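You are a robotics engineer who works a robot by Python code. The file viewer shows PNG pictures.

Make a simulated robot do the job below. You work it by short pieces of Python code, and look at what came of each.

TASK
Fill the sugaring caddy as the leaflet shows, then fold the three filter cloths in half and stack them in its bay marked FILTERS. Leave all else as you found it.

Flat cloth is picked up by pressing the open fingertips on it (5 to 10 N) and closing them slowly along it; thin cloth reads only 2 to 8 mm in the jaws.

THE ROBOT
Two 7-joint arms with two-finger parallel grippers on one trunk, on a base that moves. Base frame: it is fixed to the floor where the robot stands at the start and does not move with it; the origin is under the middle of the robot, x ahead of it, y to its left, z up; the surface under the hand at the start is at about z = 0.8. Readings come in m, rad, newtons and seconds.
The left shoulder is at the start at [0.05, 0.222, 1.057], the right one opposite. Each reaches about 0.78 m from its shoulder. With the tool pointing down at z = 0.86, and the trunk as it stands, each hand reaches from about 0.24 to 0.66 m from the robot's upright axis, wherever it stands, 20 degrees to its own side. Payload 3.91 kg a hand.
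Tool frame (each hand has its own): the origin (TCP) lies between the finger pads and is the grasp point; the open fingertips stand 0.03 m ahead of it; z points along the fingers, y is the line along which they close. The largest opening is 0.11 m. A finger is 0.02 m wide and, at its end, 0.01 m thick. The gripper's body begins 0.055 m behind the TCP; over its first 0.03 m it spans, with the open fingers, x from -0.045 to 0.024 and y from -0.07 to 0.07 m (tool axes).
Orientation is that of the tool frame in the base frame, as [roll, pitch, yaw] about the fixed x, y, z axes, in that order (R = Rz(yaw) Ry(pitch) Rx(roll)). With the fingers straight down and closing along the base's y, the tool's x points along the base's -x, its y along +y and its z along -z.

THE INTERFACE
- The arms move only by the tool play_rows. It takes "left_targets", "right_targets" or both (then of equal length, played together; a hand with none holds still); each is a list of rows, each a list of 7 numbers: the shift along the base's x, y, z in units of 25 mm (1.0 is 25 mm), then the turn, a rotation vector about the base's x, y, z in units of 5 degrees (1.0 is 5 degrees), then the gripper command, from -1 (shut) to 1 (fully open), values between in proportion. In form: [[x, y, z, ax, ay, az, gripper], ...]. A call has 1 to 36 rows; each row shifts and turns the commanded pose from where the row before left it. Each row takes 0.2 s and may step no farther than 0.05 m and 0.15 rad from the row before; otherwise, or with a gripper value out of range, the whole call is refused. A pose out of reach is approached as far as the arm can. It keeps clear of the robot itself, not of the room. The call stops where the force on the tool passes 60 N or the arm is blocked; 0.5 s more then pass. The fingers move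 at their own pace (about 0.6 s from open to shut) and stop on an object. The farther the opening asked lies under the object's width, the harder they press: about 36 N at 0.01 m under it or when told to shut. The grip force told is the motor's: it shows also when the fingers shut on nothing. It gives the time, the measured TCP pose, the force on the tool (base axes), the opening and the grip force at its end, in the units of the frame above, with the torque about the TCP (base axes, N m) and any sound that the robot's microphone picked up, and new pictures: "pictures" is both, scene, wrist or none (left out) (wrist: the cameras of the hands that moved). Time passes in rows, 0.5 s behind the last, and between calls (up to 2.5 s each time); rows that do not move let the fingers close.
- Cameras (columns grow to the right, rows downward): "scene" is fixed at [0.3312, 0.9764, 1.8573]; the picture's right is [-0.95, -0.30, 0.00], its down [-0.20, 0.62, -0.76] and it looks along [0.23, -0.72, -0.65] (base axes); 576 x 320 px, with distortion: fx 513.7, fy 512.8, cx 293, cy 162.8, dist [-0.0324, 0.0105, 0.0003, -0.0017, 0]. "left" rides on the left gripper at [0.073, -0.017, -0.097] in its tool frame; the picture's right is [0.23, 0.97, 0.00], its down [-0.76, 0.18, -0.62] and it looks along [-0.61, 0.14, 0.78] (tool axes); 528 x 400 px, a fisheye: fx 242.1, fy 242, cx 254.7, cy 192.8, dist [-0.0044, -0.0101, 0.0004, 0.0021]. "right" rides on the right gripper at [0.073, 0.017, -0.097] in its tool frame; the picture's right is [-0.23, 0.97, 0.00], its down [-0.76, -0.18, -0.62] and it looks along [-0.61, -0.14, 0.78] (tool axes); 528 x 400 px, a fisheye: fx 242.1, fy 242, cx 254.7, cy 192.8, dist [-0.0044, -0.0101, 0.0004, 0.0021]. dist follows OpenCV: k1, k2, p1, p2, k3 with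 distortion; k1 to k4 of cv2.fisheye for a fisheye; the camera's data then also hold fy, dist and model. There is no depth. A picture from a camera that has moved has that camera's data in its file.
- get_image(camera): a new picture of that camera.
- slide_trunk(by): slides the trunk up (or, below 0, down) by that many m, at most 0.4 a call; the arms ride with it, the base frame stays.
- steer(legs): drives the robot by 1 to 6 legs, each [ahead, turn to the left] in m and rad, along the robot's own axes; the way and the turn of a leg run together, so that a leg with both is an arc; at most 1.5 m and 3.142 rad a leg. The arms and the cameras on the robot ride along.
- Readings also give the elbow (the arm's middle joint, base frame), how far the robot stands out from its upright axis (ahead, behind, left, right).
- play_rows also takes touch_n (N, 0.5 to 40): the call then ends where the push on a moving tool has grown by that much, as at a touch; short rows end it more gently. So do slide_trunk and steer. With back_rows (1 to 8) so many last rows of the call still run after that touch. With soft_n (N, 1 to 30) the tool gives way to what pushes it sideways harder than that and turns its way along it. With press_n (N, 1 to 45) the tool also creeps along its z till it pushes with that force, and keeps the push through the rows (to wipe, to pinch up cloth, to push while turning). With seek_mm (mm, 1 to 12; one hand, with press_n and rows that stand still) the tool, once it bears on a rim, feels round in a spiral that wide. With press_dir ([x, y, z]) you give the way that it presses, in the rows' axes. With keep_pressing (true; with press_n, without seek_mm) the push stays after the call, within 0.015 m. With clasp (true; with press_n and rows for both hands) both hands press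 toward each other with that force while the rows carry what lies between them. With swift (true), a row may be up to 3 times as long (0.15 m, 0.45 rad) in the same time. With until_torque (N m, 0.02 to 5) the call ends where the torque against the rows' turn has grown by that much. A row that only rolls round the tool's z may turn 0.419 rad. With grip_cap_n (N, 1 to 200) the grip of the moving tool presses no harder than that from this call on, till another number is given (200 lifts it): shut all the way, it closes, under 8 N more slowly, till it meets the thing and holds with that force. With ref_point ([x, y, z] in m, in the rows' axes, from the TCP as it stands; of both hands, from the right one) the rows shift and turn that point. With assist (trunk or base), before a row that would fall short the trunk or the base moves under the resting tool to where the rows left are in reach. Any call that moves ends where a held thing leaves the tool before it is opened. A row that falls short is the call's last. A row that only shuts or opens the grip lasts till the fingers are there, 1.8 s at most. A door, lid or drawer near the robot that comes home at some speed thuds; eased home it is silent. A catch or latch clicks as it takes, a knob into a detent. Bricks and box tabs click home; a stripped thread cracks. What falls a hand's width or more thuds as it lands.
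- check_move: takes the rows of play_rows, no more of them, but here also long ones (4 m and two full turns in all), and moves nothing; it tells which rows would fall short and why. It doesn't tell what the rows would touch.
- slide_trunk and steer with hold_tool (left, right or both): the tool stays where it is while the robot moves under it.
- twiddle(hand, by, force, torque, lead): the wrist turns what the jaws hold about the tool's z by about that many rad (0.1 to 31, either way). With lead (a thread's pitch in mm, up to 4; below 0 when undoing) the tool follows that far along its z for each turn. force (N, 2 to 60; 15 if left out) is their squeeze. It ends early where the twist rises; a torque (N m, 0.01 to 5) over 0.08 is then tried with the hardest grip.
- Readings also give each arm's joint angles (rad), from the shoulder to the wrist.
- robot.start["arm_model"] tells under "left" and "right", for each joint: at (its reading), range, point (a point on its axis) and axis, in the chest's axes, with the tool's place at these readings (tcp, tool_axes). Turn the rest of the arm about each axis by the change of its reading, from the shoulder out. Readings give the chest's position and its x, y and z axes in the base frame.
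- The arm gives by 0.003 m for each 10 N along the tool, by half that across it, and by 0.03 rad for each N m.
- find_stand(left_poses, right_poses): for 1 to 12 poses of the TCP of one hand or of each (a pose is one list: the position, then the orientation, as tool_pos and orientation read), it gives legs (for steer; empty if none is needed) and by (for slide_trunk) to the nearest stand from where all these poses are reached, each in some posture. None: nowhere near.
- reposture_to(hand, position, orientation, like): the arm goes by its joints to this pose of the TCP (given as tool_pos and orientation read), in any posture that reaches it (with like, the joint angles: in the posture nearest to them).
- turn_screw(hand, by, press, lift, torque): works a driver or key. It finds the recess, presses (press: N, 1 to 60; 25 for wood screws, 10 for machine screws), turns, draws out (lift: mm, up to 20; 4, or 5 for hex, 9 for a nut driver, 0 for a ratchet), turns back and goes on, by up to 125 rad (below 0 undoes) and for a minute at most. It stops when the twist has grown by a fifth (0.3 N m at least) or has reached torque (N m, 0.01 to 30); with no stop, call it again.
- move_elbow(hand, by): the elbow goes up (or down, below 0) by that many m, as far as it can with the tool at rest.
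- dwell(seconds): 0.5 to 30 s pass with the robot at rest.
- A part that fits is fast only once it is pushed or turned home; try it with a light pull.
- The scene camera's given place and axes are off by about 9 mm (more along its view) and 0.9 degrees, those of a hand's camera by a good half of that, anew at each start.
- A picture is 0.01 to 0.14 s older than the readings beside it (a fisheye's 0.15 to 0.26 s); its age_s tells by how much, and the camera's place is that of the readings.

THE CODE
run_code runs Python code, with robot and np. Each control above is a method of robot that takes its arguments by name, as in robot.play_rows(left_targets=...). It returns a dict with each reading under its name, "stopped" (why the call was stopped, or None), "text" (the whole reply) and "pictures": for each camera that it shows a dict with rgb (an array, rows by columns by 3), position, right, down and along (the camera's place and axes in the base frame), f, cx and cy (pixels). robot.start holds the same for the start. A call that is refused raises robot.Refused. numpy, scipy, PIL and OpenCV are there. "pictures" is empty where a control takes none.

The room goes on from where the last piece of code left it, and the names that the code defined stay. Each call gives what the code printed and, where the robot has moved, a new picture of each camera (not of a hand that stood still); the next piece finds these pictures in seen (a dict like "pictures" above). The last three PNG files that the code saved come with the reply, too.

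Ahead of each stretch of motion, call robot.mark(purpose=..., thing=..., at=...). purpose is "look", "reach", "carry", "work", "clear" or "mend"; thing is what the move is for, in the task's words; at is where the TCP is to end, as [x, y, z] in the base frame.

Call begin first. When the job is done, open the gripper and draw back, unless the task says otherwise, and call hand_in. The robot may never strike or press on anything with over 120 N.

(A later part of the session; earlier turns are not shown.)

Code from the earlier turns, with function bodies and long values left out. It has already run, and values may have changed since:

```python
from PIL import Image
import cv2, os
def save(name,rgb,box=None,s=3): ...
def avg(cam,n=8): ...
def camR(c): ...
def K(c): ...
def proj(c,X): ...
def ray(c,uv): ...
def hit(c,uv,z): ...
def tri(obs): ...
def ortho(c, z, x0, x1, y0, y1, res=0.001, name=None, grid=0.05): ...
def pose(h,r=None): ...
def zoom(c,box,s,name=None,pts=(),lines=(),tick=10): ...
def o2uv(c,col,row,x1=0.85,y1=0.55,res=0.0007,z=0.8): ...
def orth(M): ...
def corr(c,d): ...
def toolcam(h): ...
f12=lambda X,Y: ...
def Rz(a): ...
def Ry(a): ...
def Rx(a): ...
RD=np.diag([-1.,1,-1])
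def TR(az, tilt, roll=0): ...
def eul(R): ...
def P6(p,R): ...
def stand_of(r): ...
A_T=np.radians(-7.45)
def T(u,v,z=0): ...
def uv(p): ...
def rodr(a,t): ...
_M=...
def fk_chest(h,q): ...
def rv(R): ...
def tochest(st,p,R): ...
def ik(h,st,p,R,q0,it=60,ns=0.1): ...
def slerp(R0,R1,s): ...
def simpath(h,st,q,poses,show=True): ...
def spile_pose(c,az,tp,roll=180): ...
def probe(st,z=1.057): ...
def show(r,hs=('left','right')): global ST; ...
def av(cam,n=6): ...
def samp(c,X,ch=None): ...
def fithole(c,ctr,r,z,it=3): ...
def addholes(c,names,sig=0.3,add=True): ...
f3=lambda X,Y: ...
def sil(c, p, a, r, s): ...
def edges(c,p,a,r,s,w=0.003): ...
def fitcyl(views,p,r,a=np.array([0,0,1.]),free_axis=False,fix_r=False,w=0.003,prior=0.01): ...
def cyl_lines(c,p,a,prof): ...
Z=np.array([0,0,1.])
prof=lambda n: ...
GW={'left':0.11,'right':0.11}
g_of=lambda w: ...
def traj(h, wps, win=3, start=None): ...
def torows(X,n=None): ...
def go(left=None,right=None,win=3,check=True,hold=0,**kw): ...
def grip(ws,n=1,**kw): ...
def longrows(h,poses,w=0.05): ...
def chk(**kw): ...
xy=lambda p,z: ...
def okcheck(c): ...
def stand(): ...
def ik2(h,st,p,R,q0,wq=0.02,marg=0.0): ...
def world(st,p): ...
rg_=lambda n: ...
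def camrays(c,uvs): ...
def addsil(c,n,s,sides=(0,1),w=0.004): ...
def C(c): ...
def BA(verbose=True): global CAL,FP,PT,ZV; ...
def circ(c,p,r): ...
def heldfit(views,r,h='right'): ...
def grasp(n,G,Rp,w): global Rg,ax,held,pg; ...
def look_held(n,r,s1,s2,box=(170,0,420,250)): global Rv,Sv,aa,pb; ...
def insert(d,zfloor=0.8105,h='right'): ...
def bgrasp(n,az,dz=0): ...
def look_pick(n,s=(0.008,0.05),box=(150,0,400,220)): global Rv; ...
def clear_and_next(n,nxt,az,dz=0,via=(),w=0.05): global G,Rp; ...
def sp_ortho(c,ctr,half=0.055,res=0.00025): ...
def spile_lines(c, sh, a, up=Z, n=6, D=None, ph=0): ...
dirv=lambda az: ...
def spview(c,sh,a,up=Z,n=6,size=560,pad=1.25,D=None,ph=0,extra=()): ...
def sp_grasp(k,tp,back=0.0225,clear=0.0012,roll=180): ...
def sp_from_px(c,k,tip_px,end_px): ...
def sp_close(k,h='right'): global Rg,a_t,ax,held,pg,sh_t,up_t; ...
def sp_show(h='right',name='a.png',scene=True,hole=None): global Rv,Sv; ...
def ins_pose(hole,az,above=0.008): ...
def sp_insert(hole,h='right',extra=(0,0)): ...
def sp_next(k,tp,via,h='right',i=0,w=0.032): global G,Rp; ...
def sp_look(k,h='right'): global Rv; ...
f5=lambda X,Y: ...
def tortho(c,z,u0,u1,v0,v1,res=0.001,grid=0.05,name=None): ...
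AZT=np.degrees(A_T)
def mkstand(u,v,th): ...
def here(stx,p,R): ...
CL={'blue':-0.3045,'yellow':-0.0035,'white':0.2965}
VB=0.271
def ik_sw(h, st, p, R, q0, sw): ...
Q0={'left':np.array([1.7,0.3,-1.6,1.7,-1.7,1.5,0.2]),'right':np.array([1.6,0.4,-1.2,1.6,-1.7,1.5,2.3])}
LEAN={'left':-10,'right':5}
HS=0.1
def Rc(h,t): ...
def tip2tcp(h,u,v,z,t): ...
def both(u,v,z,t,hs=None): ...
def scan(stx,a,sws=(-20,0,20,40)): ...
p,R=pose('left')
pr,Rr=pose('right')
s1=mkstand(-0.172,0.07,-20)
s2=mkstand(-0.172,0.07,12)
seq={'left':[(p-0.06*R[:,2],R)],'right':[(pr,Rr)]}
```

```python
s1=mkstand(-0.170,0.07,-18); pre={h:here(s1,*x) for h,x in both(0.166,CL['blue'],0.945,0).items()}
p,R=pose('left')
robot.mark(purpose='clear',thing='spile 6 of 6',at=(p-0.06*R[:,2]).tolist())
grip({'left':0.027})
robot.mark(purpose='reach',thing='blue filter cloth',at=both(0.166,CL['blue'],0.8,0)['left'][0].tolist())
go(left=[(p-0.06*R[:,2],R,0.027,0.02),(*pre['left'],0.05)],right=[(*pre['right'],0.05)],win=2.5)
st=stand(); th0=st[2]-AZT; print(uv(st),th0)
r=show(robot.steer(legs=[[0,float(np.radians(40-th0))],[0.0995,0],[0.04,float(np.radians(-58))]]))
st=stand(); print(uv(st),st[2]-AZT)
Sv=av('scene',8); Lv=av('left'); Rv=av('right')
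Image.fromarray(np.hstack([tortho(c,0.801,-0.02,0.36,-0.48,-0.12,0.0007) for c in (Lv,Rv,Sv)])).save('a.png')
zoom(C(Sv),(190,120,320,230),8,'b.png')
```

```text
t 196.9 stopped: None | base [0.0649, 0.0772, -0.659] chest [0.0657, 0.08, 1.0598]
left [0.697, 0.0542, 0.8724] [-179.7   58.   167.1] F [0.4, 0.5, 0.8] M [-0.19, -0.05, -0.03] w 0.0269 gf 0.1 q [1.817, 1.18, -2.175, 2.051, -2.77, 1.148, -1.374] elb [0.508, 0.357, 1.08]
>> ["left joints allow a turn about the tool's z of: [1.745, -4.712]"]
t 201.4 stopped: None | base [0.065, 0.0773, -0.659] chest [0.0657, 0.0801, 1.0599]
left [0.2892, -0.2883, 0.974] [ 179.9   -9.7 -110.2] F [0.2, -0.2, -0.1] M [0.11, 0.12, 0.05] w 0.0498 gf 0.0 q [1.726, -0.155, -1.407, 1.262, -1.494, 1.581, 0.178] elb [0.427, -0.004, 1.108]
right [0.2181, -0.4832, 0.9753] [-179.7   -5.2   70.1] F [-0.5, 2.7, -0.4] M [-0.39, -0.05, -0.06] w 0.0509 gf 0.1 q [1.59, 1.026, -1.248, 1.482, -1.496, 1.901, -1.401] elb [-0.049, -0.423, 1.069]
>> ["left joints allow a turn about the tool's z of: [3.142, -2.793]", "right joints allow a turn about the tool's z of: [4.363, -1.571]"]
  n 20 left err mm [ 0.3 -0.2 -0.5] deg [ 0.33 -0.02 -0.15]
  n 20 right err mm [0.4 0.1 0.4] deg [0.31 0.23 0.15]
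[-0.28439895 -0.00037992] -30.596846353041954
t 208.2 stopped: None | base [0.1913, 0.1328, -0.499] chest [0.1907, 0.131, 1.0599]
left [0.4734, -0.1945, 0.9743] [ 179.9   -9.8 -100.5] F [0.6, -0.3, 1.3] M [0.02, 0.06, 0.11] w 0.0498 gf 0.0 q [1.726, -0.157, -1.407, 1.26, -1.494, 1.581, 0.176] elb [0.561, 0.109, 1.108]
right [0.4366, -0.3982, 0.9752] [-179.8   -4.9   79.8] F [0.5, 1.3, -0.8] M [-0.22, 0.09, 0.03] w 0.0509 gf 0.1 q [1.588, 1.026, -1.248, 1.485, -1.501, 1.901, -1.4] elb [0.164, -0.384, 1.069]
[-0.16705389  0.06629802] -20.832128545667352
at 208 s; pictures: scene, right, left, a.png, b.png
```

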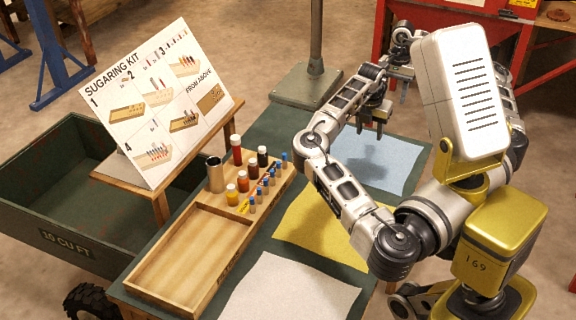

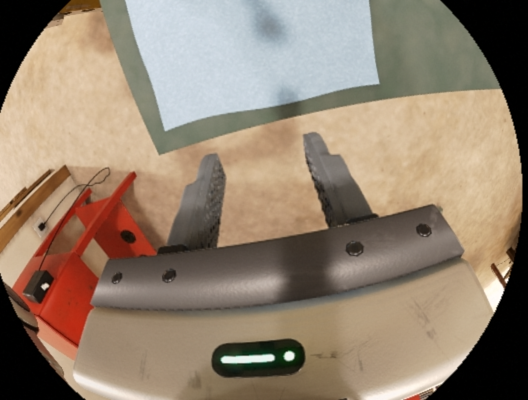

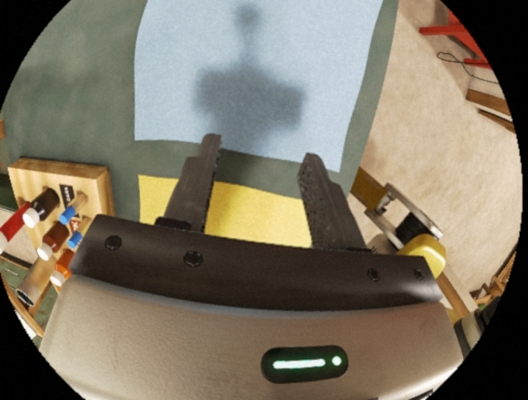

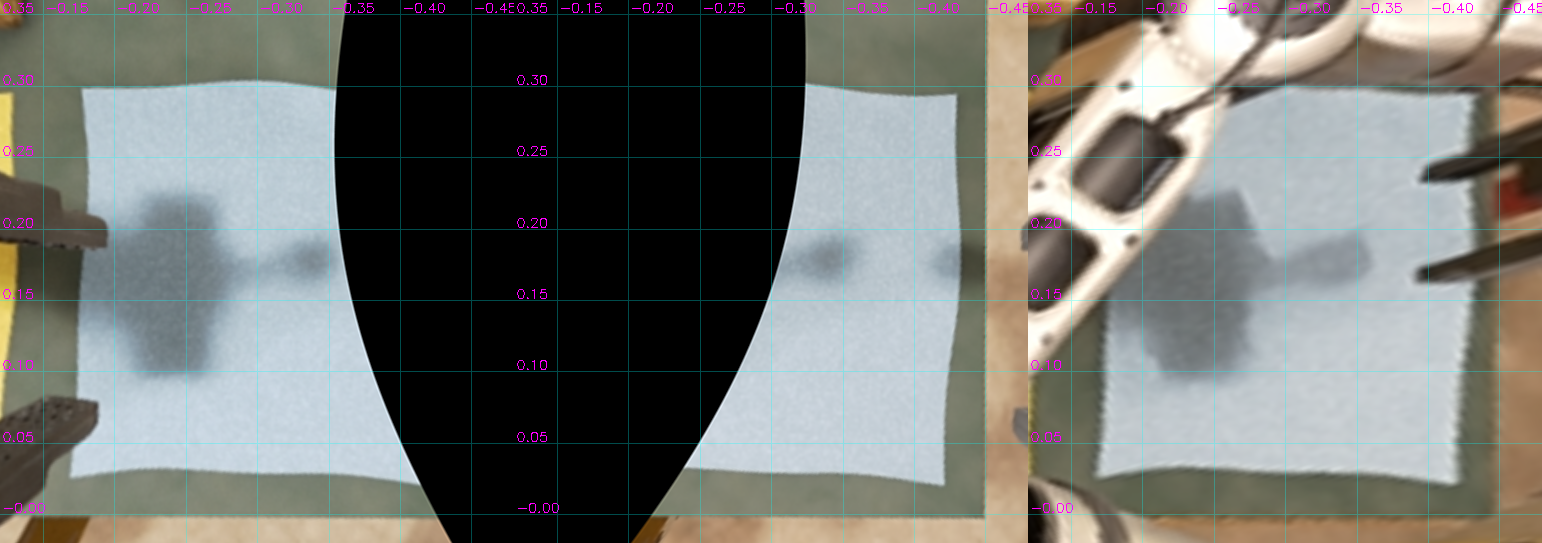

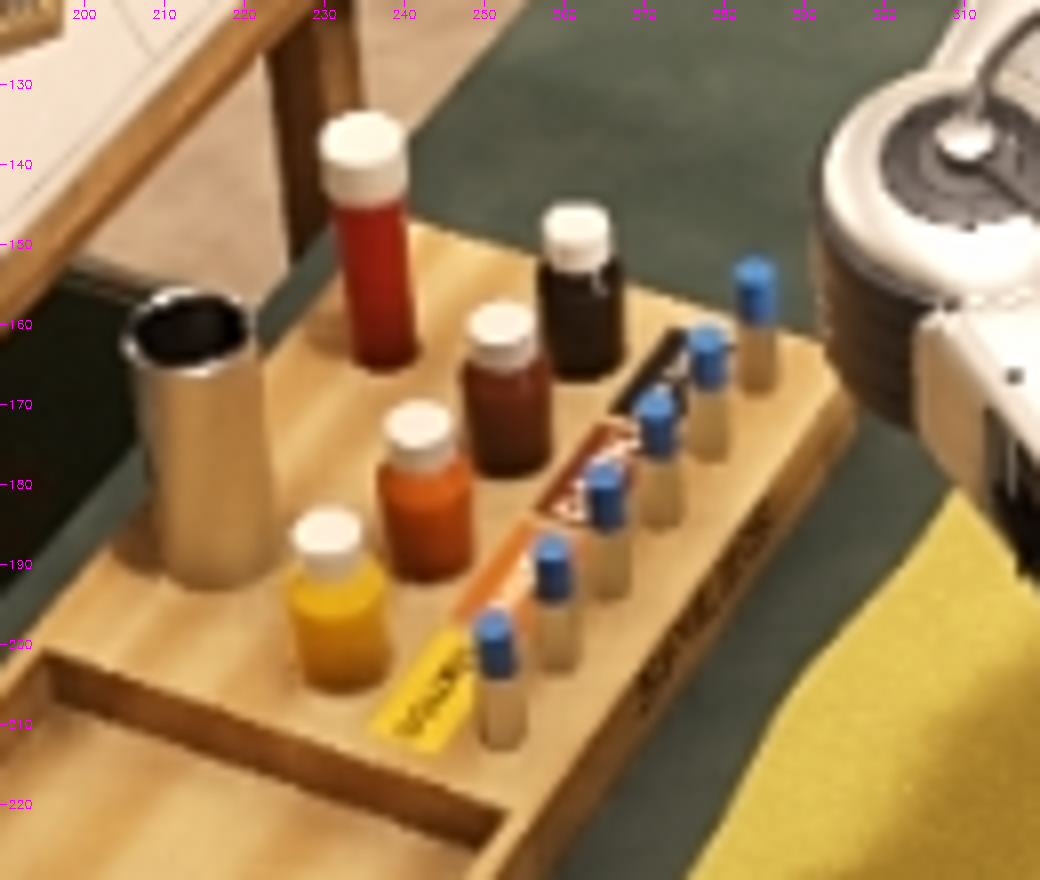

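```python
def pinch_poses(v,z,uL=0.165,uR=0.161): return {'left':tip2tcp('left',uL,v+HS,z+0.001,0),'right':tip2tcp('right',uR,v-HS,z,0)}
Pp=pinch_poses(CL['blue'],0.805)
go(left=[(*Pp['left'],0.05,0.028)],right=[(*Pp['right'],0.05,0.028)],win=3)
def tips():
    for h in('left','right'):
        p,R=pose(h); t=p+0.03*R[:,2]; print(h,'tip uvz',uv(t).round(4),round(t[2],4))
def pinch(w0=0.05,f=7):
    ws=[w0]*4+list(np.linspace(w0,0,11)[1:])+[0,0]; rows=[[0.]*6+[g_of(w)] for w in ws]
    r=robot.play_rows(left_targets=rows,right_targets=rows,press_n=f,press_dir=[0,0,-1]); GW.update(left=0,right=0); show(r); tips()
tips()
robot.mark(purpose='work',thing='blue filter cloth (pinch its middle line)',at=pinch_poses(CL['blue'],0.801)['left'][0].tolist())
pinch()
Sv=av('scene',6); Lv=av('left',3); Rv=av('right',3)
Image.fromarray(np.hstack([zoom(C(c),(130,0,400,260),3) for c in(Lv,Rv)])).save('a.png'); zoom(C(Sv),(300,90,450,220),7,'b.png')
```

```text
t 210.4 stopped: None | base [0.1913, 0.1328, -0.499] chest [0.1908, 0.1311, 1.0599]
left [0.4858, -0.1757, 0.8352] [179.9  -9.8 -97.6] F [-0.2, 0.5, 0.5] M [-0.16, -0.1, 0.27] w 0.0498 gf 0.0 q [1.496, -0.061, -1.609, 1.405, -1.682, 1.358, 0.265] elb [0.582, 0.13, 1.037]
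right [0.4543, -0.3811, 0.8344] [180.   -5.2  82.8] F [-1.3, 1.9, 0.8] M [-0.27, -0.08, 0.21] w 0.0509 gf 0.0 q [1.314, 1.012, -1.326, 1.538, -1.616, 1.58, -1.431] elb [0.164, -0.382, 1.02]
>> ["left joints allow a turn about the tool's z of: [3.142, -2.793]", "right joints allow a turn about the tool's z of: [4.363, -1.571]"]
  n 9 left err mm [ 0.3 -0.3 -0.3] deg [ 0.21  0.06 -0.14]
  n 9 right err mm [-0.3 -0.1 -0.5] deg [ 0.22 -0.    0.24]
left tip uvz [ 0.1653 -0.2047] 0.8056
right tip uvz [ 0.1607 -0.4046] 0.8045
t 220.8 stopped: None | base [0.1913, 0.1328, -0.499] chest [0.1902, 0.1319, 1.0599]
left [0.4839, -0.1758, 0.8327] [179.9 -10.5 -97.4] F [-2.1, -1.4, 7.0] M [0.08, 0.13, 0.05] w 0.0022 gf 17.0 q [1.489, -0.058, -1.614, 1.412, -1.691, 1.344, 0.276] elb [0.582, 0.131, 1.035]
right [0.4557, -0.3802, 0.8322] [179.6  -4.9  82.5] F [-0.2, 2.6, 7.9] M [-0.22, -0.11, 0.0] w 0.0024 gf 36.7 q [1.306, 1.009, -1.323, 1.538, -1.627, 1.569, -1.424] elb [0.165, -0.382, 1.019]
>> ["left joints allow a turn about the tool's z of: [3.142, -2.793]", "right joints allow a turn about the tool's z of: [4.363, -1.571]"]
left tip uvz [ 0.1634 -0.2054] 0.8032
right tip uvz [ 0.1622 -0.4036] 0.8023
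at 221 s; pictures: scene, right, left, a.png, b.png
```

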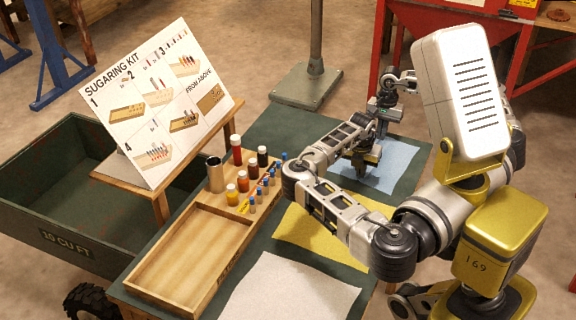

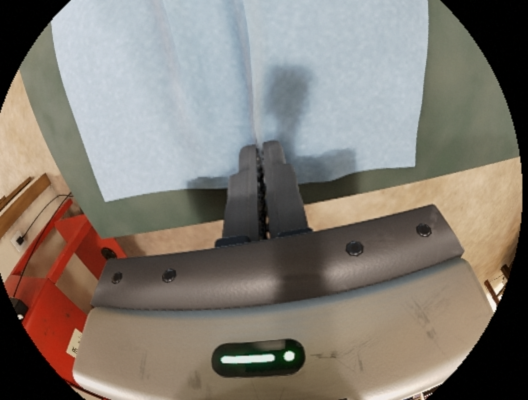

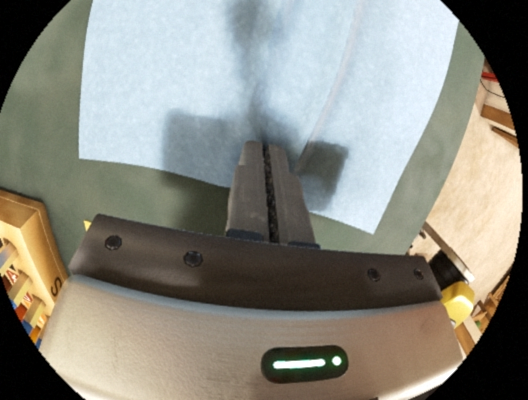

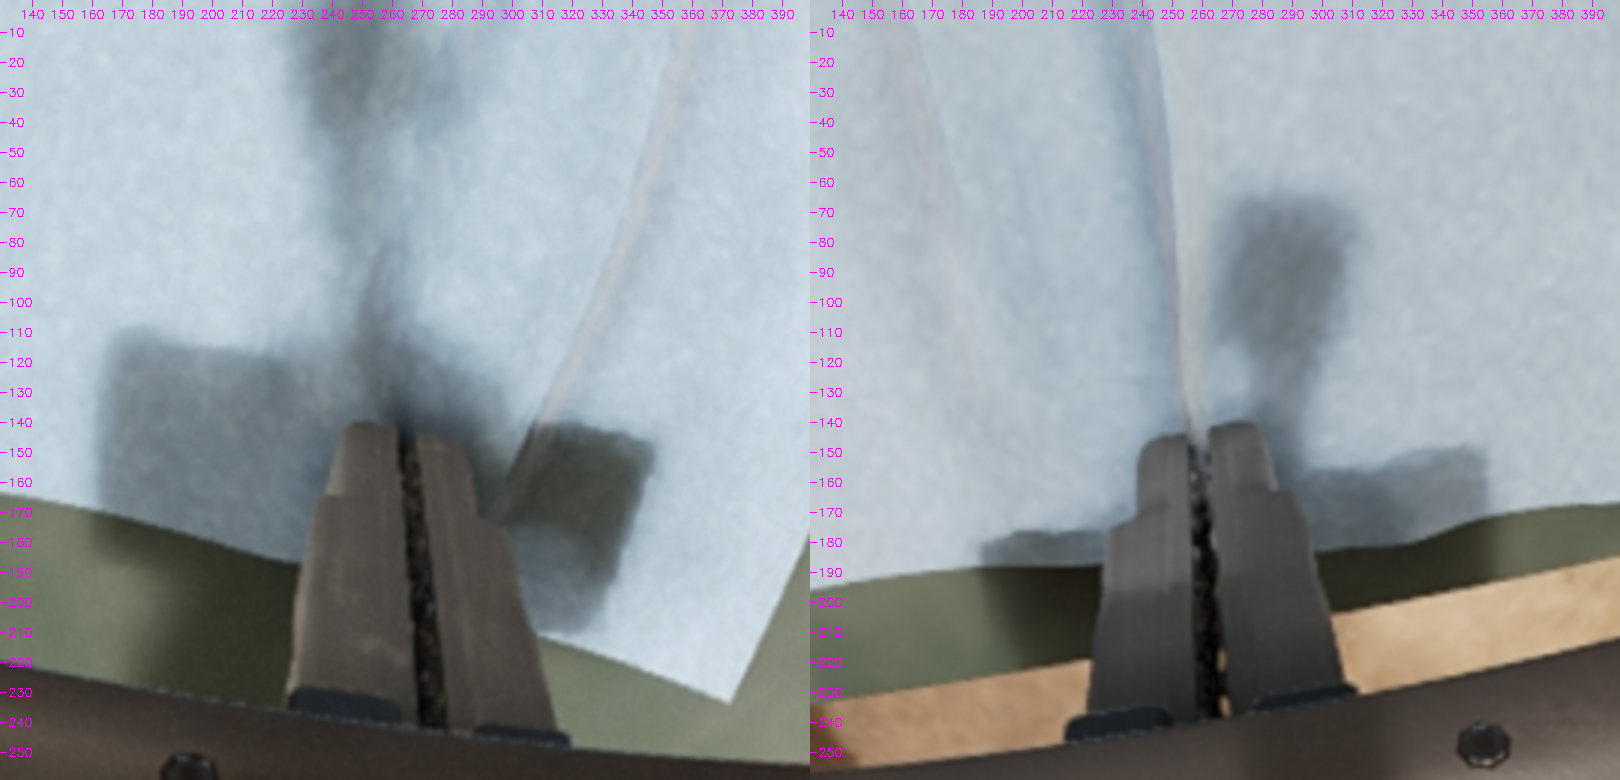

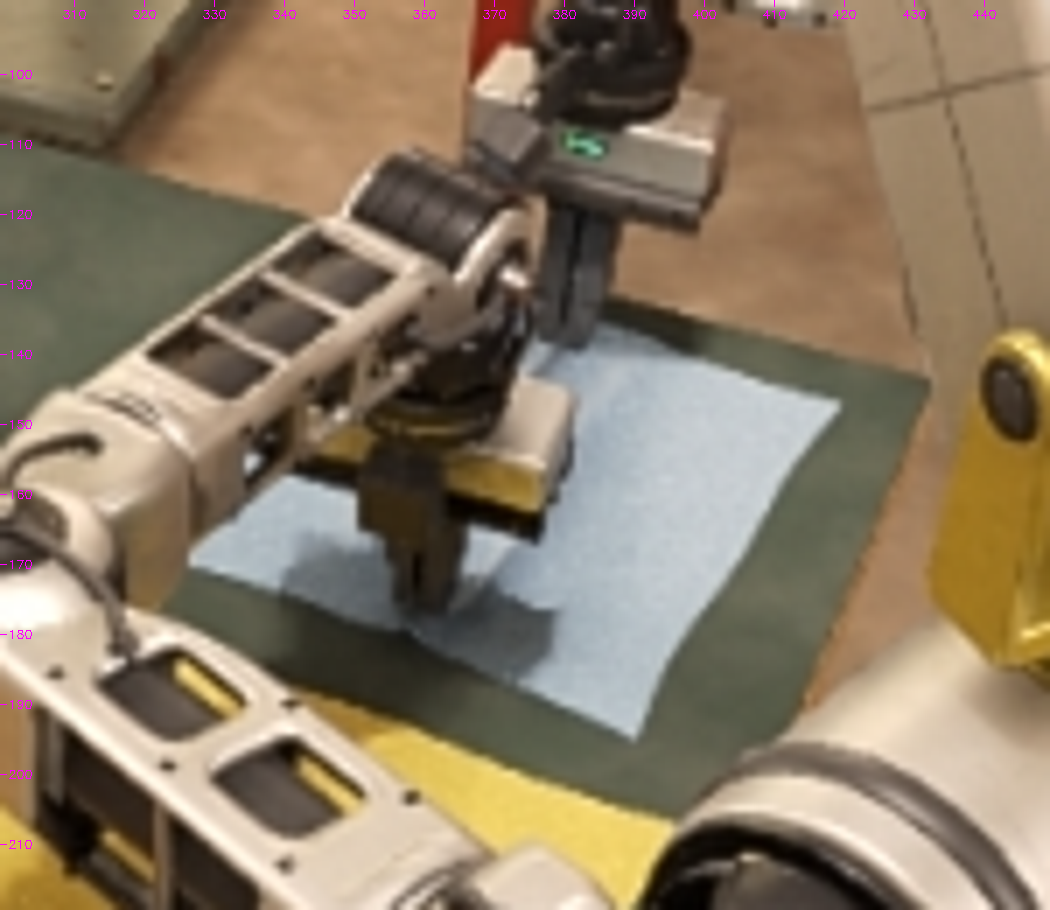

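```python
r=robot.get_image(camera='left'); print({k:v for k,v in r.items() if k not in('pictures','rgb')})
def enh(c,k=3):
    g=dict(c); im=np.asarray(c['rgb'],np.float32); b=cv2.GaussianBlur(im,(0,0),12); g['rgb']=np.clip(b+(cv2.GaussianBlur(im,(0,0),0.7)-b)*k,0,255); return g
Lv=av('left',10); Rv=av('right',10)
Image.fromarray(np.hstack([tortho(enh(c,2),0.802,0.0,0.33,-0.46,-0.14,0.0005) for c in (Lv,Rv,Sv)])).save('a.png')
g=dict(C(Lv)); g['rgb']=255*(Lv['rgb']/255)**0.7; g2=dict(C(Rv)); g2['rgb']=255*(Rv['rgb']/255)**0.7
Image.fromarray(np.hstack([zoom(g,(220,100,320,200),8),zoom(g2,(210,100,310,200),8)])).save('b.png')
```

```text
{'stopped': None, 'text': 'taken', 'taken': ''}
at 221 s; pictures: a.png, b.png
```

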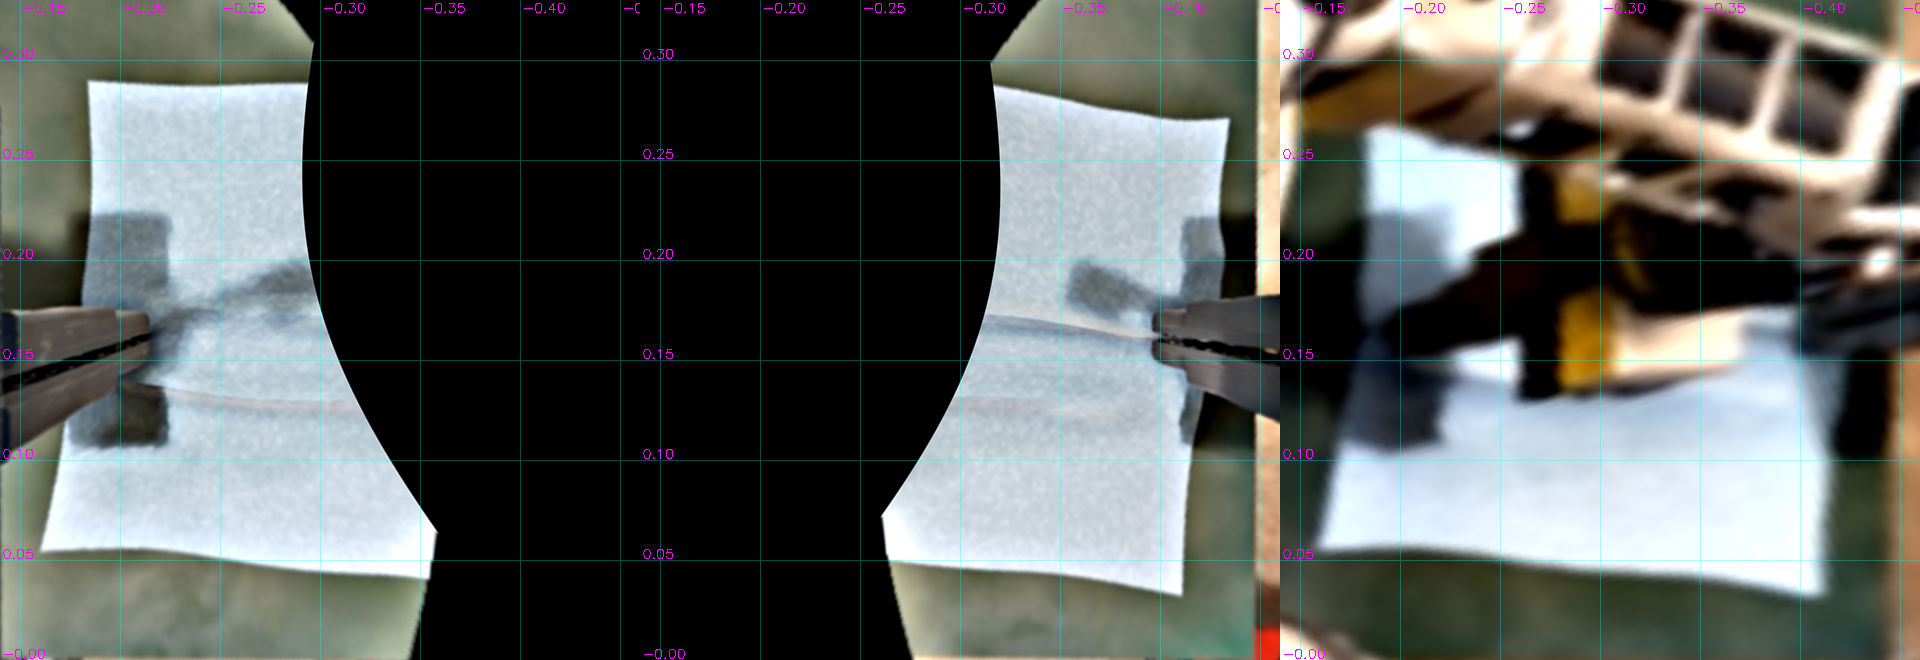

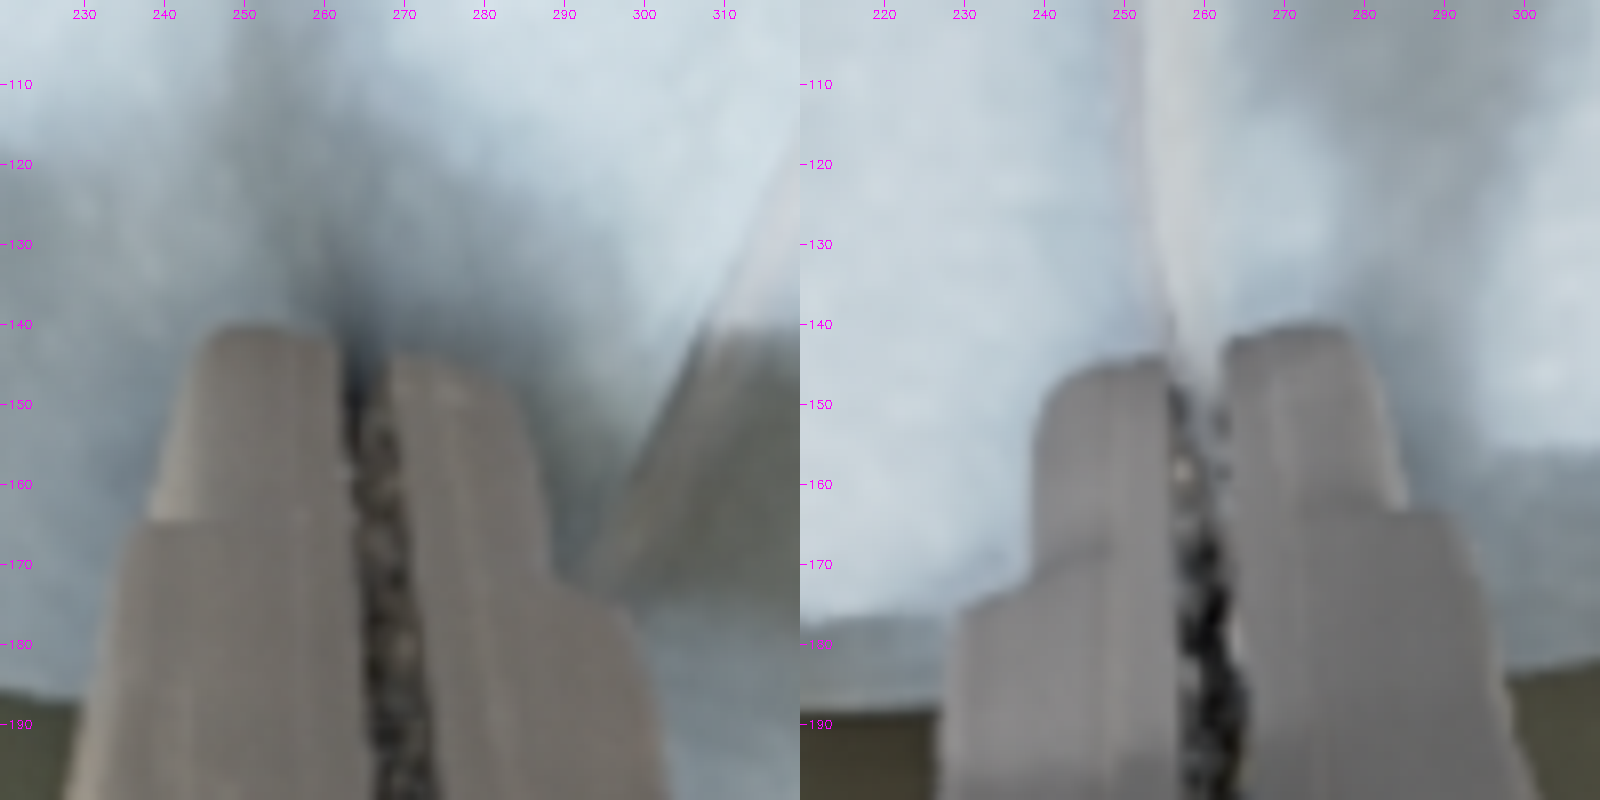

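```python
robot.mark(purpose='work',thing='blue filter cloth (lift it so it folds)',at=pinch_poses(CL['blue'],0.955)['left'][0].tolist())
Pp=pinch_poses(CL['blue'],0.835,0.1635,0.162)
go(left=[(*Pp['left'],0,0.01)],right=[(*Pp['right'],0,0.01)],win=2); tips()
Sv=av('scene',6); Lv=av('left',4); Rv=av('right',4)
Image.fromarray(np.hstack([zoom(enh(C(c),1.8),(130,0,400,260),3) for c in(Lv,Rv)])).save('a.png'); zoom(C(Sv),(300,90,450,220),7,'b.png')
```

```text
t 222.3 stopped: None | base [0.1913, 0.1328, -0.499] chest [0.1909, 0.1311, 1.0599]
left [0.4859, -0.1754, 0.8626] [-179.8   -9.8  -97.7] F [0.0, -2.1, 0.4] M [-0.18, 0.03, -0.01] w 0.0022 gf 17.8 q [1.543, -0.059, -1.573, 1.415, -1.646, 1.403, 0.269] elb [0.583, 0.13, 1.052]
right [0.4551, -0.3816, 0.861] [-179.6   -5.    82.4] F [0.5, 5.2, -1.0] M [-0.26, -0.02, -0.3] w 0.0022 gf 36.3 q [1.358, 1.007, -1.3, 1.536, -1.599, 1.649, -1.417] elb [0.167, -0.383, 1.028]
>> ["left joints allow a turn about the tool's z of: [3.142, -2.793]", "right joints allow a turn about the tool's z of: [4.363, -1.571]"]
  n 6 left err mm [ 1.9 -0.2 -2.9] deg [ 0.17 -0.23 -0.2 ]
  n 6 right err mm [-0.5 -0.5 -3.9] deg [ 0.03  0.38 -0.13]
left tip uvz [ 0.1655 -0.2043] 0.833
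right tip uvz [ 0.1614 -0.4051] 0.8311
at 222 s; pictures: scene, right, left, a.png, b.png
```

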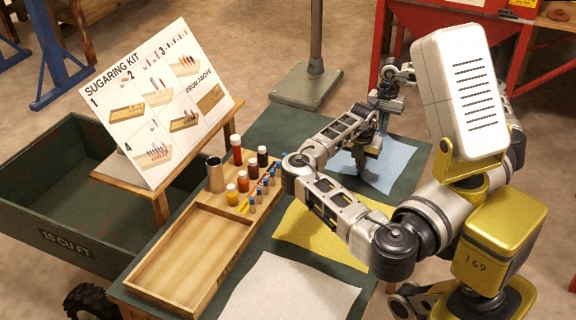

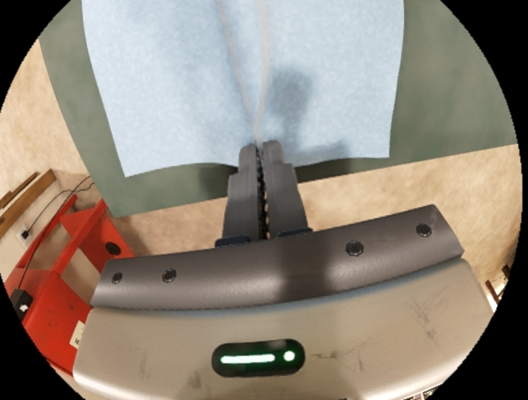

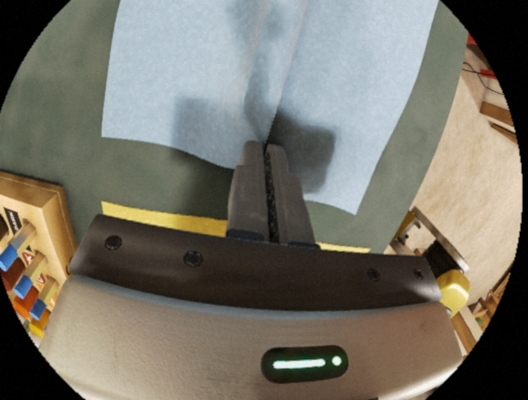

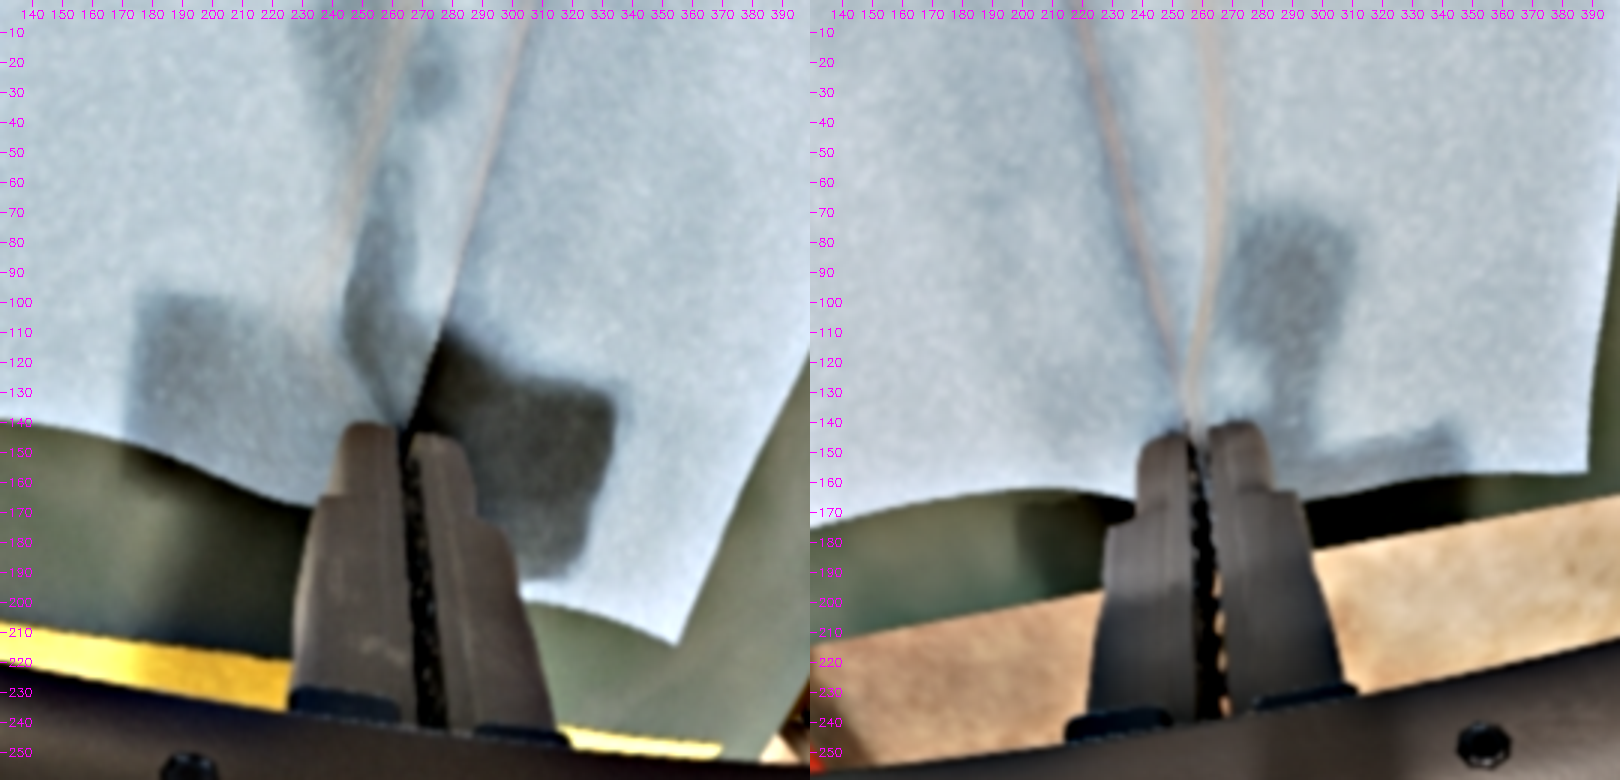

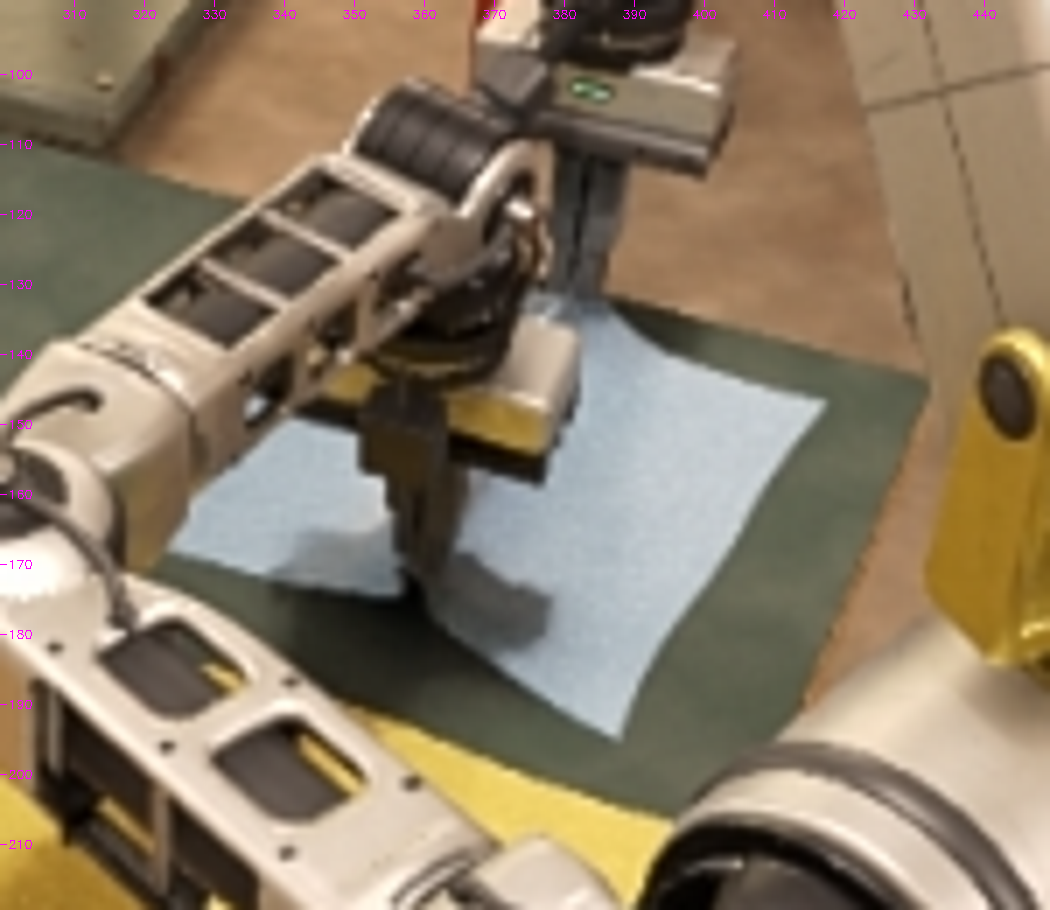

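```python
print(stand(), tips())
```

```text
left tip uvz [ 0.1655 -0.2043] 0.833
right tip uvz [ 0.1614 -0.4051] 0.8311
(0.1909, 0.1311, np.float64(-28.299979673850373), 1.0599) None
at 222 s; pictures: none, as the robot has not moved
```

```python
P=pinch_poses(CL['blue'],0.965)
robot.mark(purpose='work',thing='blue filter cloth: lift by its mid-line so it hangs folded',at=list(map(float,P['left'][0])))
r=go(left=[(*P['left'],0,0.018)],right=[(*P['right'],0,0.018)])
tips()
cs=av('scene',6); cl=av('left',4); cr=av('right',4)
zoom(cs,(200,40,460,240),4,'a.png')
Image.fromarray(np.hstack([np.clip(cl['rgb'],0,255),np.clip(cr['rgb'],0,255)]).astype(np.uint8)).save('b.png')
```

```text
t 225.1 stopped: None | base [0.1913, 0.1328, -0.499] chest [0.1909, 0.131, 1.0584]
left [0.4859, -0.1753, 0.995] [179.7 -10.  -97.1] F [-1.0, -2.2, 0.3] M [-0.08, -0.1, 0.05] w 0.0022 gf 17.4 q [1.765, -0.086, -1.382, 1.325, -1.459, 1.611, 0.237] elb [0.573, 0.127, 1.119]
right [0.4535, -0.3807, 0.9939] [-179.9   -5.3   82.7] F [-0.9, 3.5, -1.4] M [-0.09, -0.26, -0.16] w 0.0022 gf 36.1 q [1.721, 0.969, -1.375, 1.456, -1.424, 1.885, -1.403] elb [0.179, -0.381, 1.09]
>> ["left joints allow a turn about the tool's z of: [3.142, -2.793]", "right joints allow a turn about the tool's z of: [4.363, -1.571]"]
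  n 11 left err mm [ 0.4  0.1 -0.5] deg [0.01 0.32 0.28]
  n 11 right err mm [-1.1  0.3 -1. ] deg [0.28 0.06 0.14]
left tip uvz [ 0.1652 -0.2044] 0.9655
right tip uvz [ 0.1598 -0.4043] 0.964
at 226 s; pictures: scene, right, left, a.png, b.png
```

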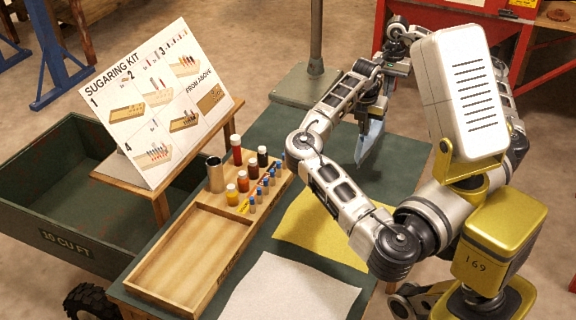

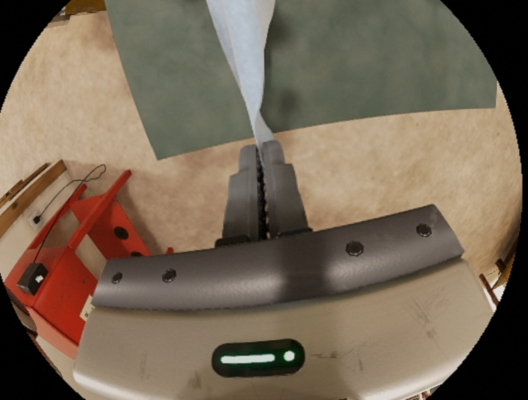

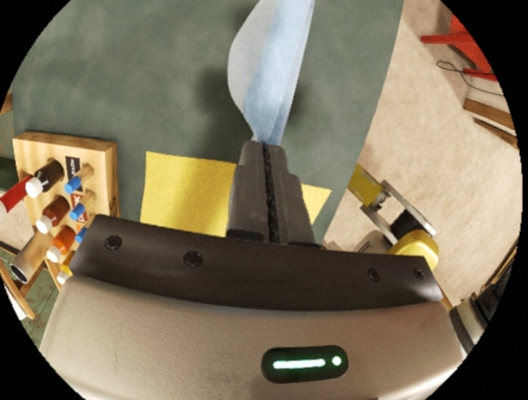

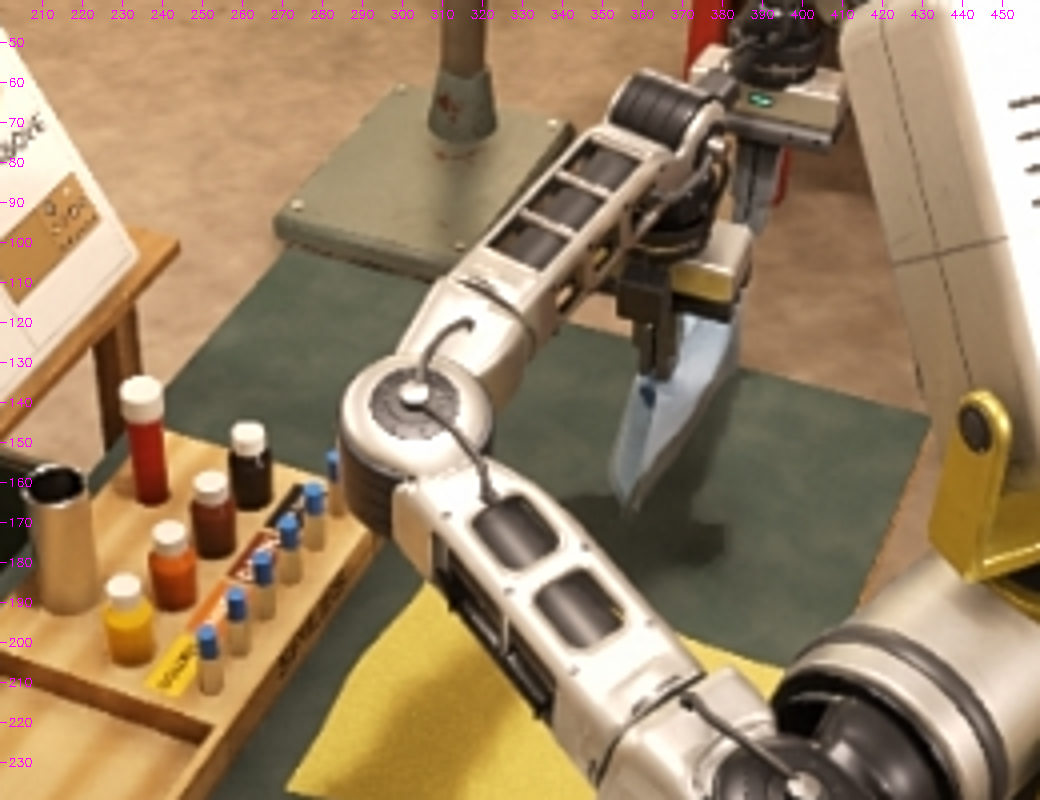

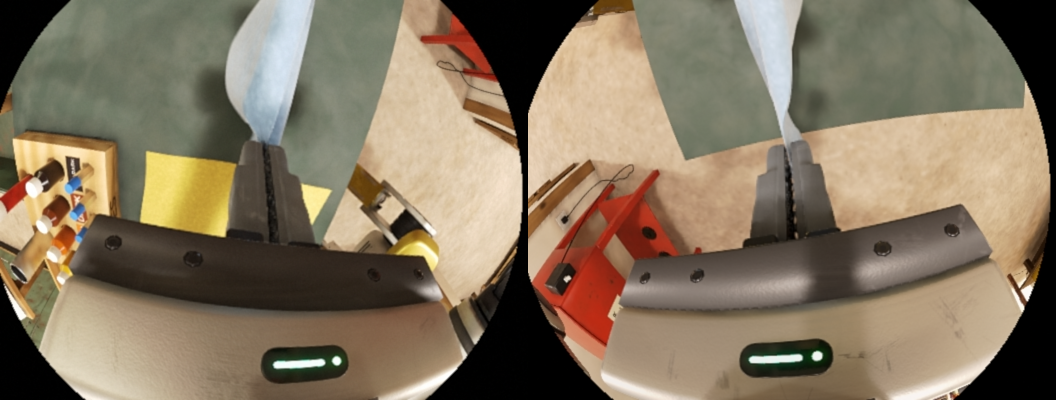

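```python
cs=av('scene',12)
cc=C(cs)
v0=CL['blue']+0.126
L=[proj(cc,np.array([T(0.165,v0,z) for z in (0.965,0.83)]))]
pts=[proj(cc,T(0.165,v0,z)) for z in np.arange(0.965,0.80,-0.02)]
zoom(cs,(335,100,405,180),12,'a.png',pts=pts)
zoom(cl,(190,0,350,170),6,'b.png'); zoom(cr,(180,0,340,170),6,'c.png')
```

```text
at 226 s; pictures: a.png, b.png, c.png
```

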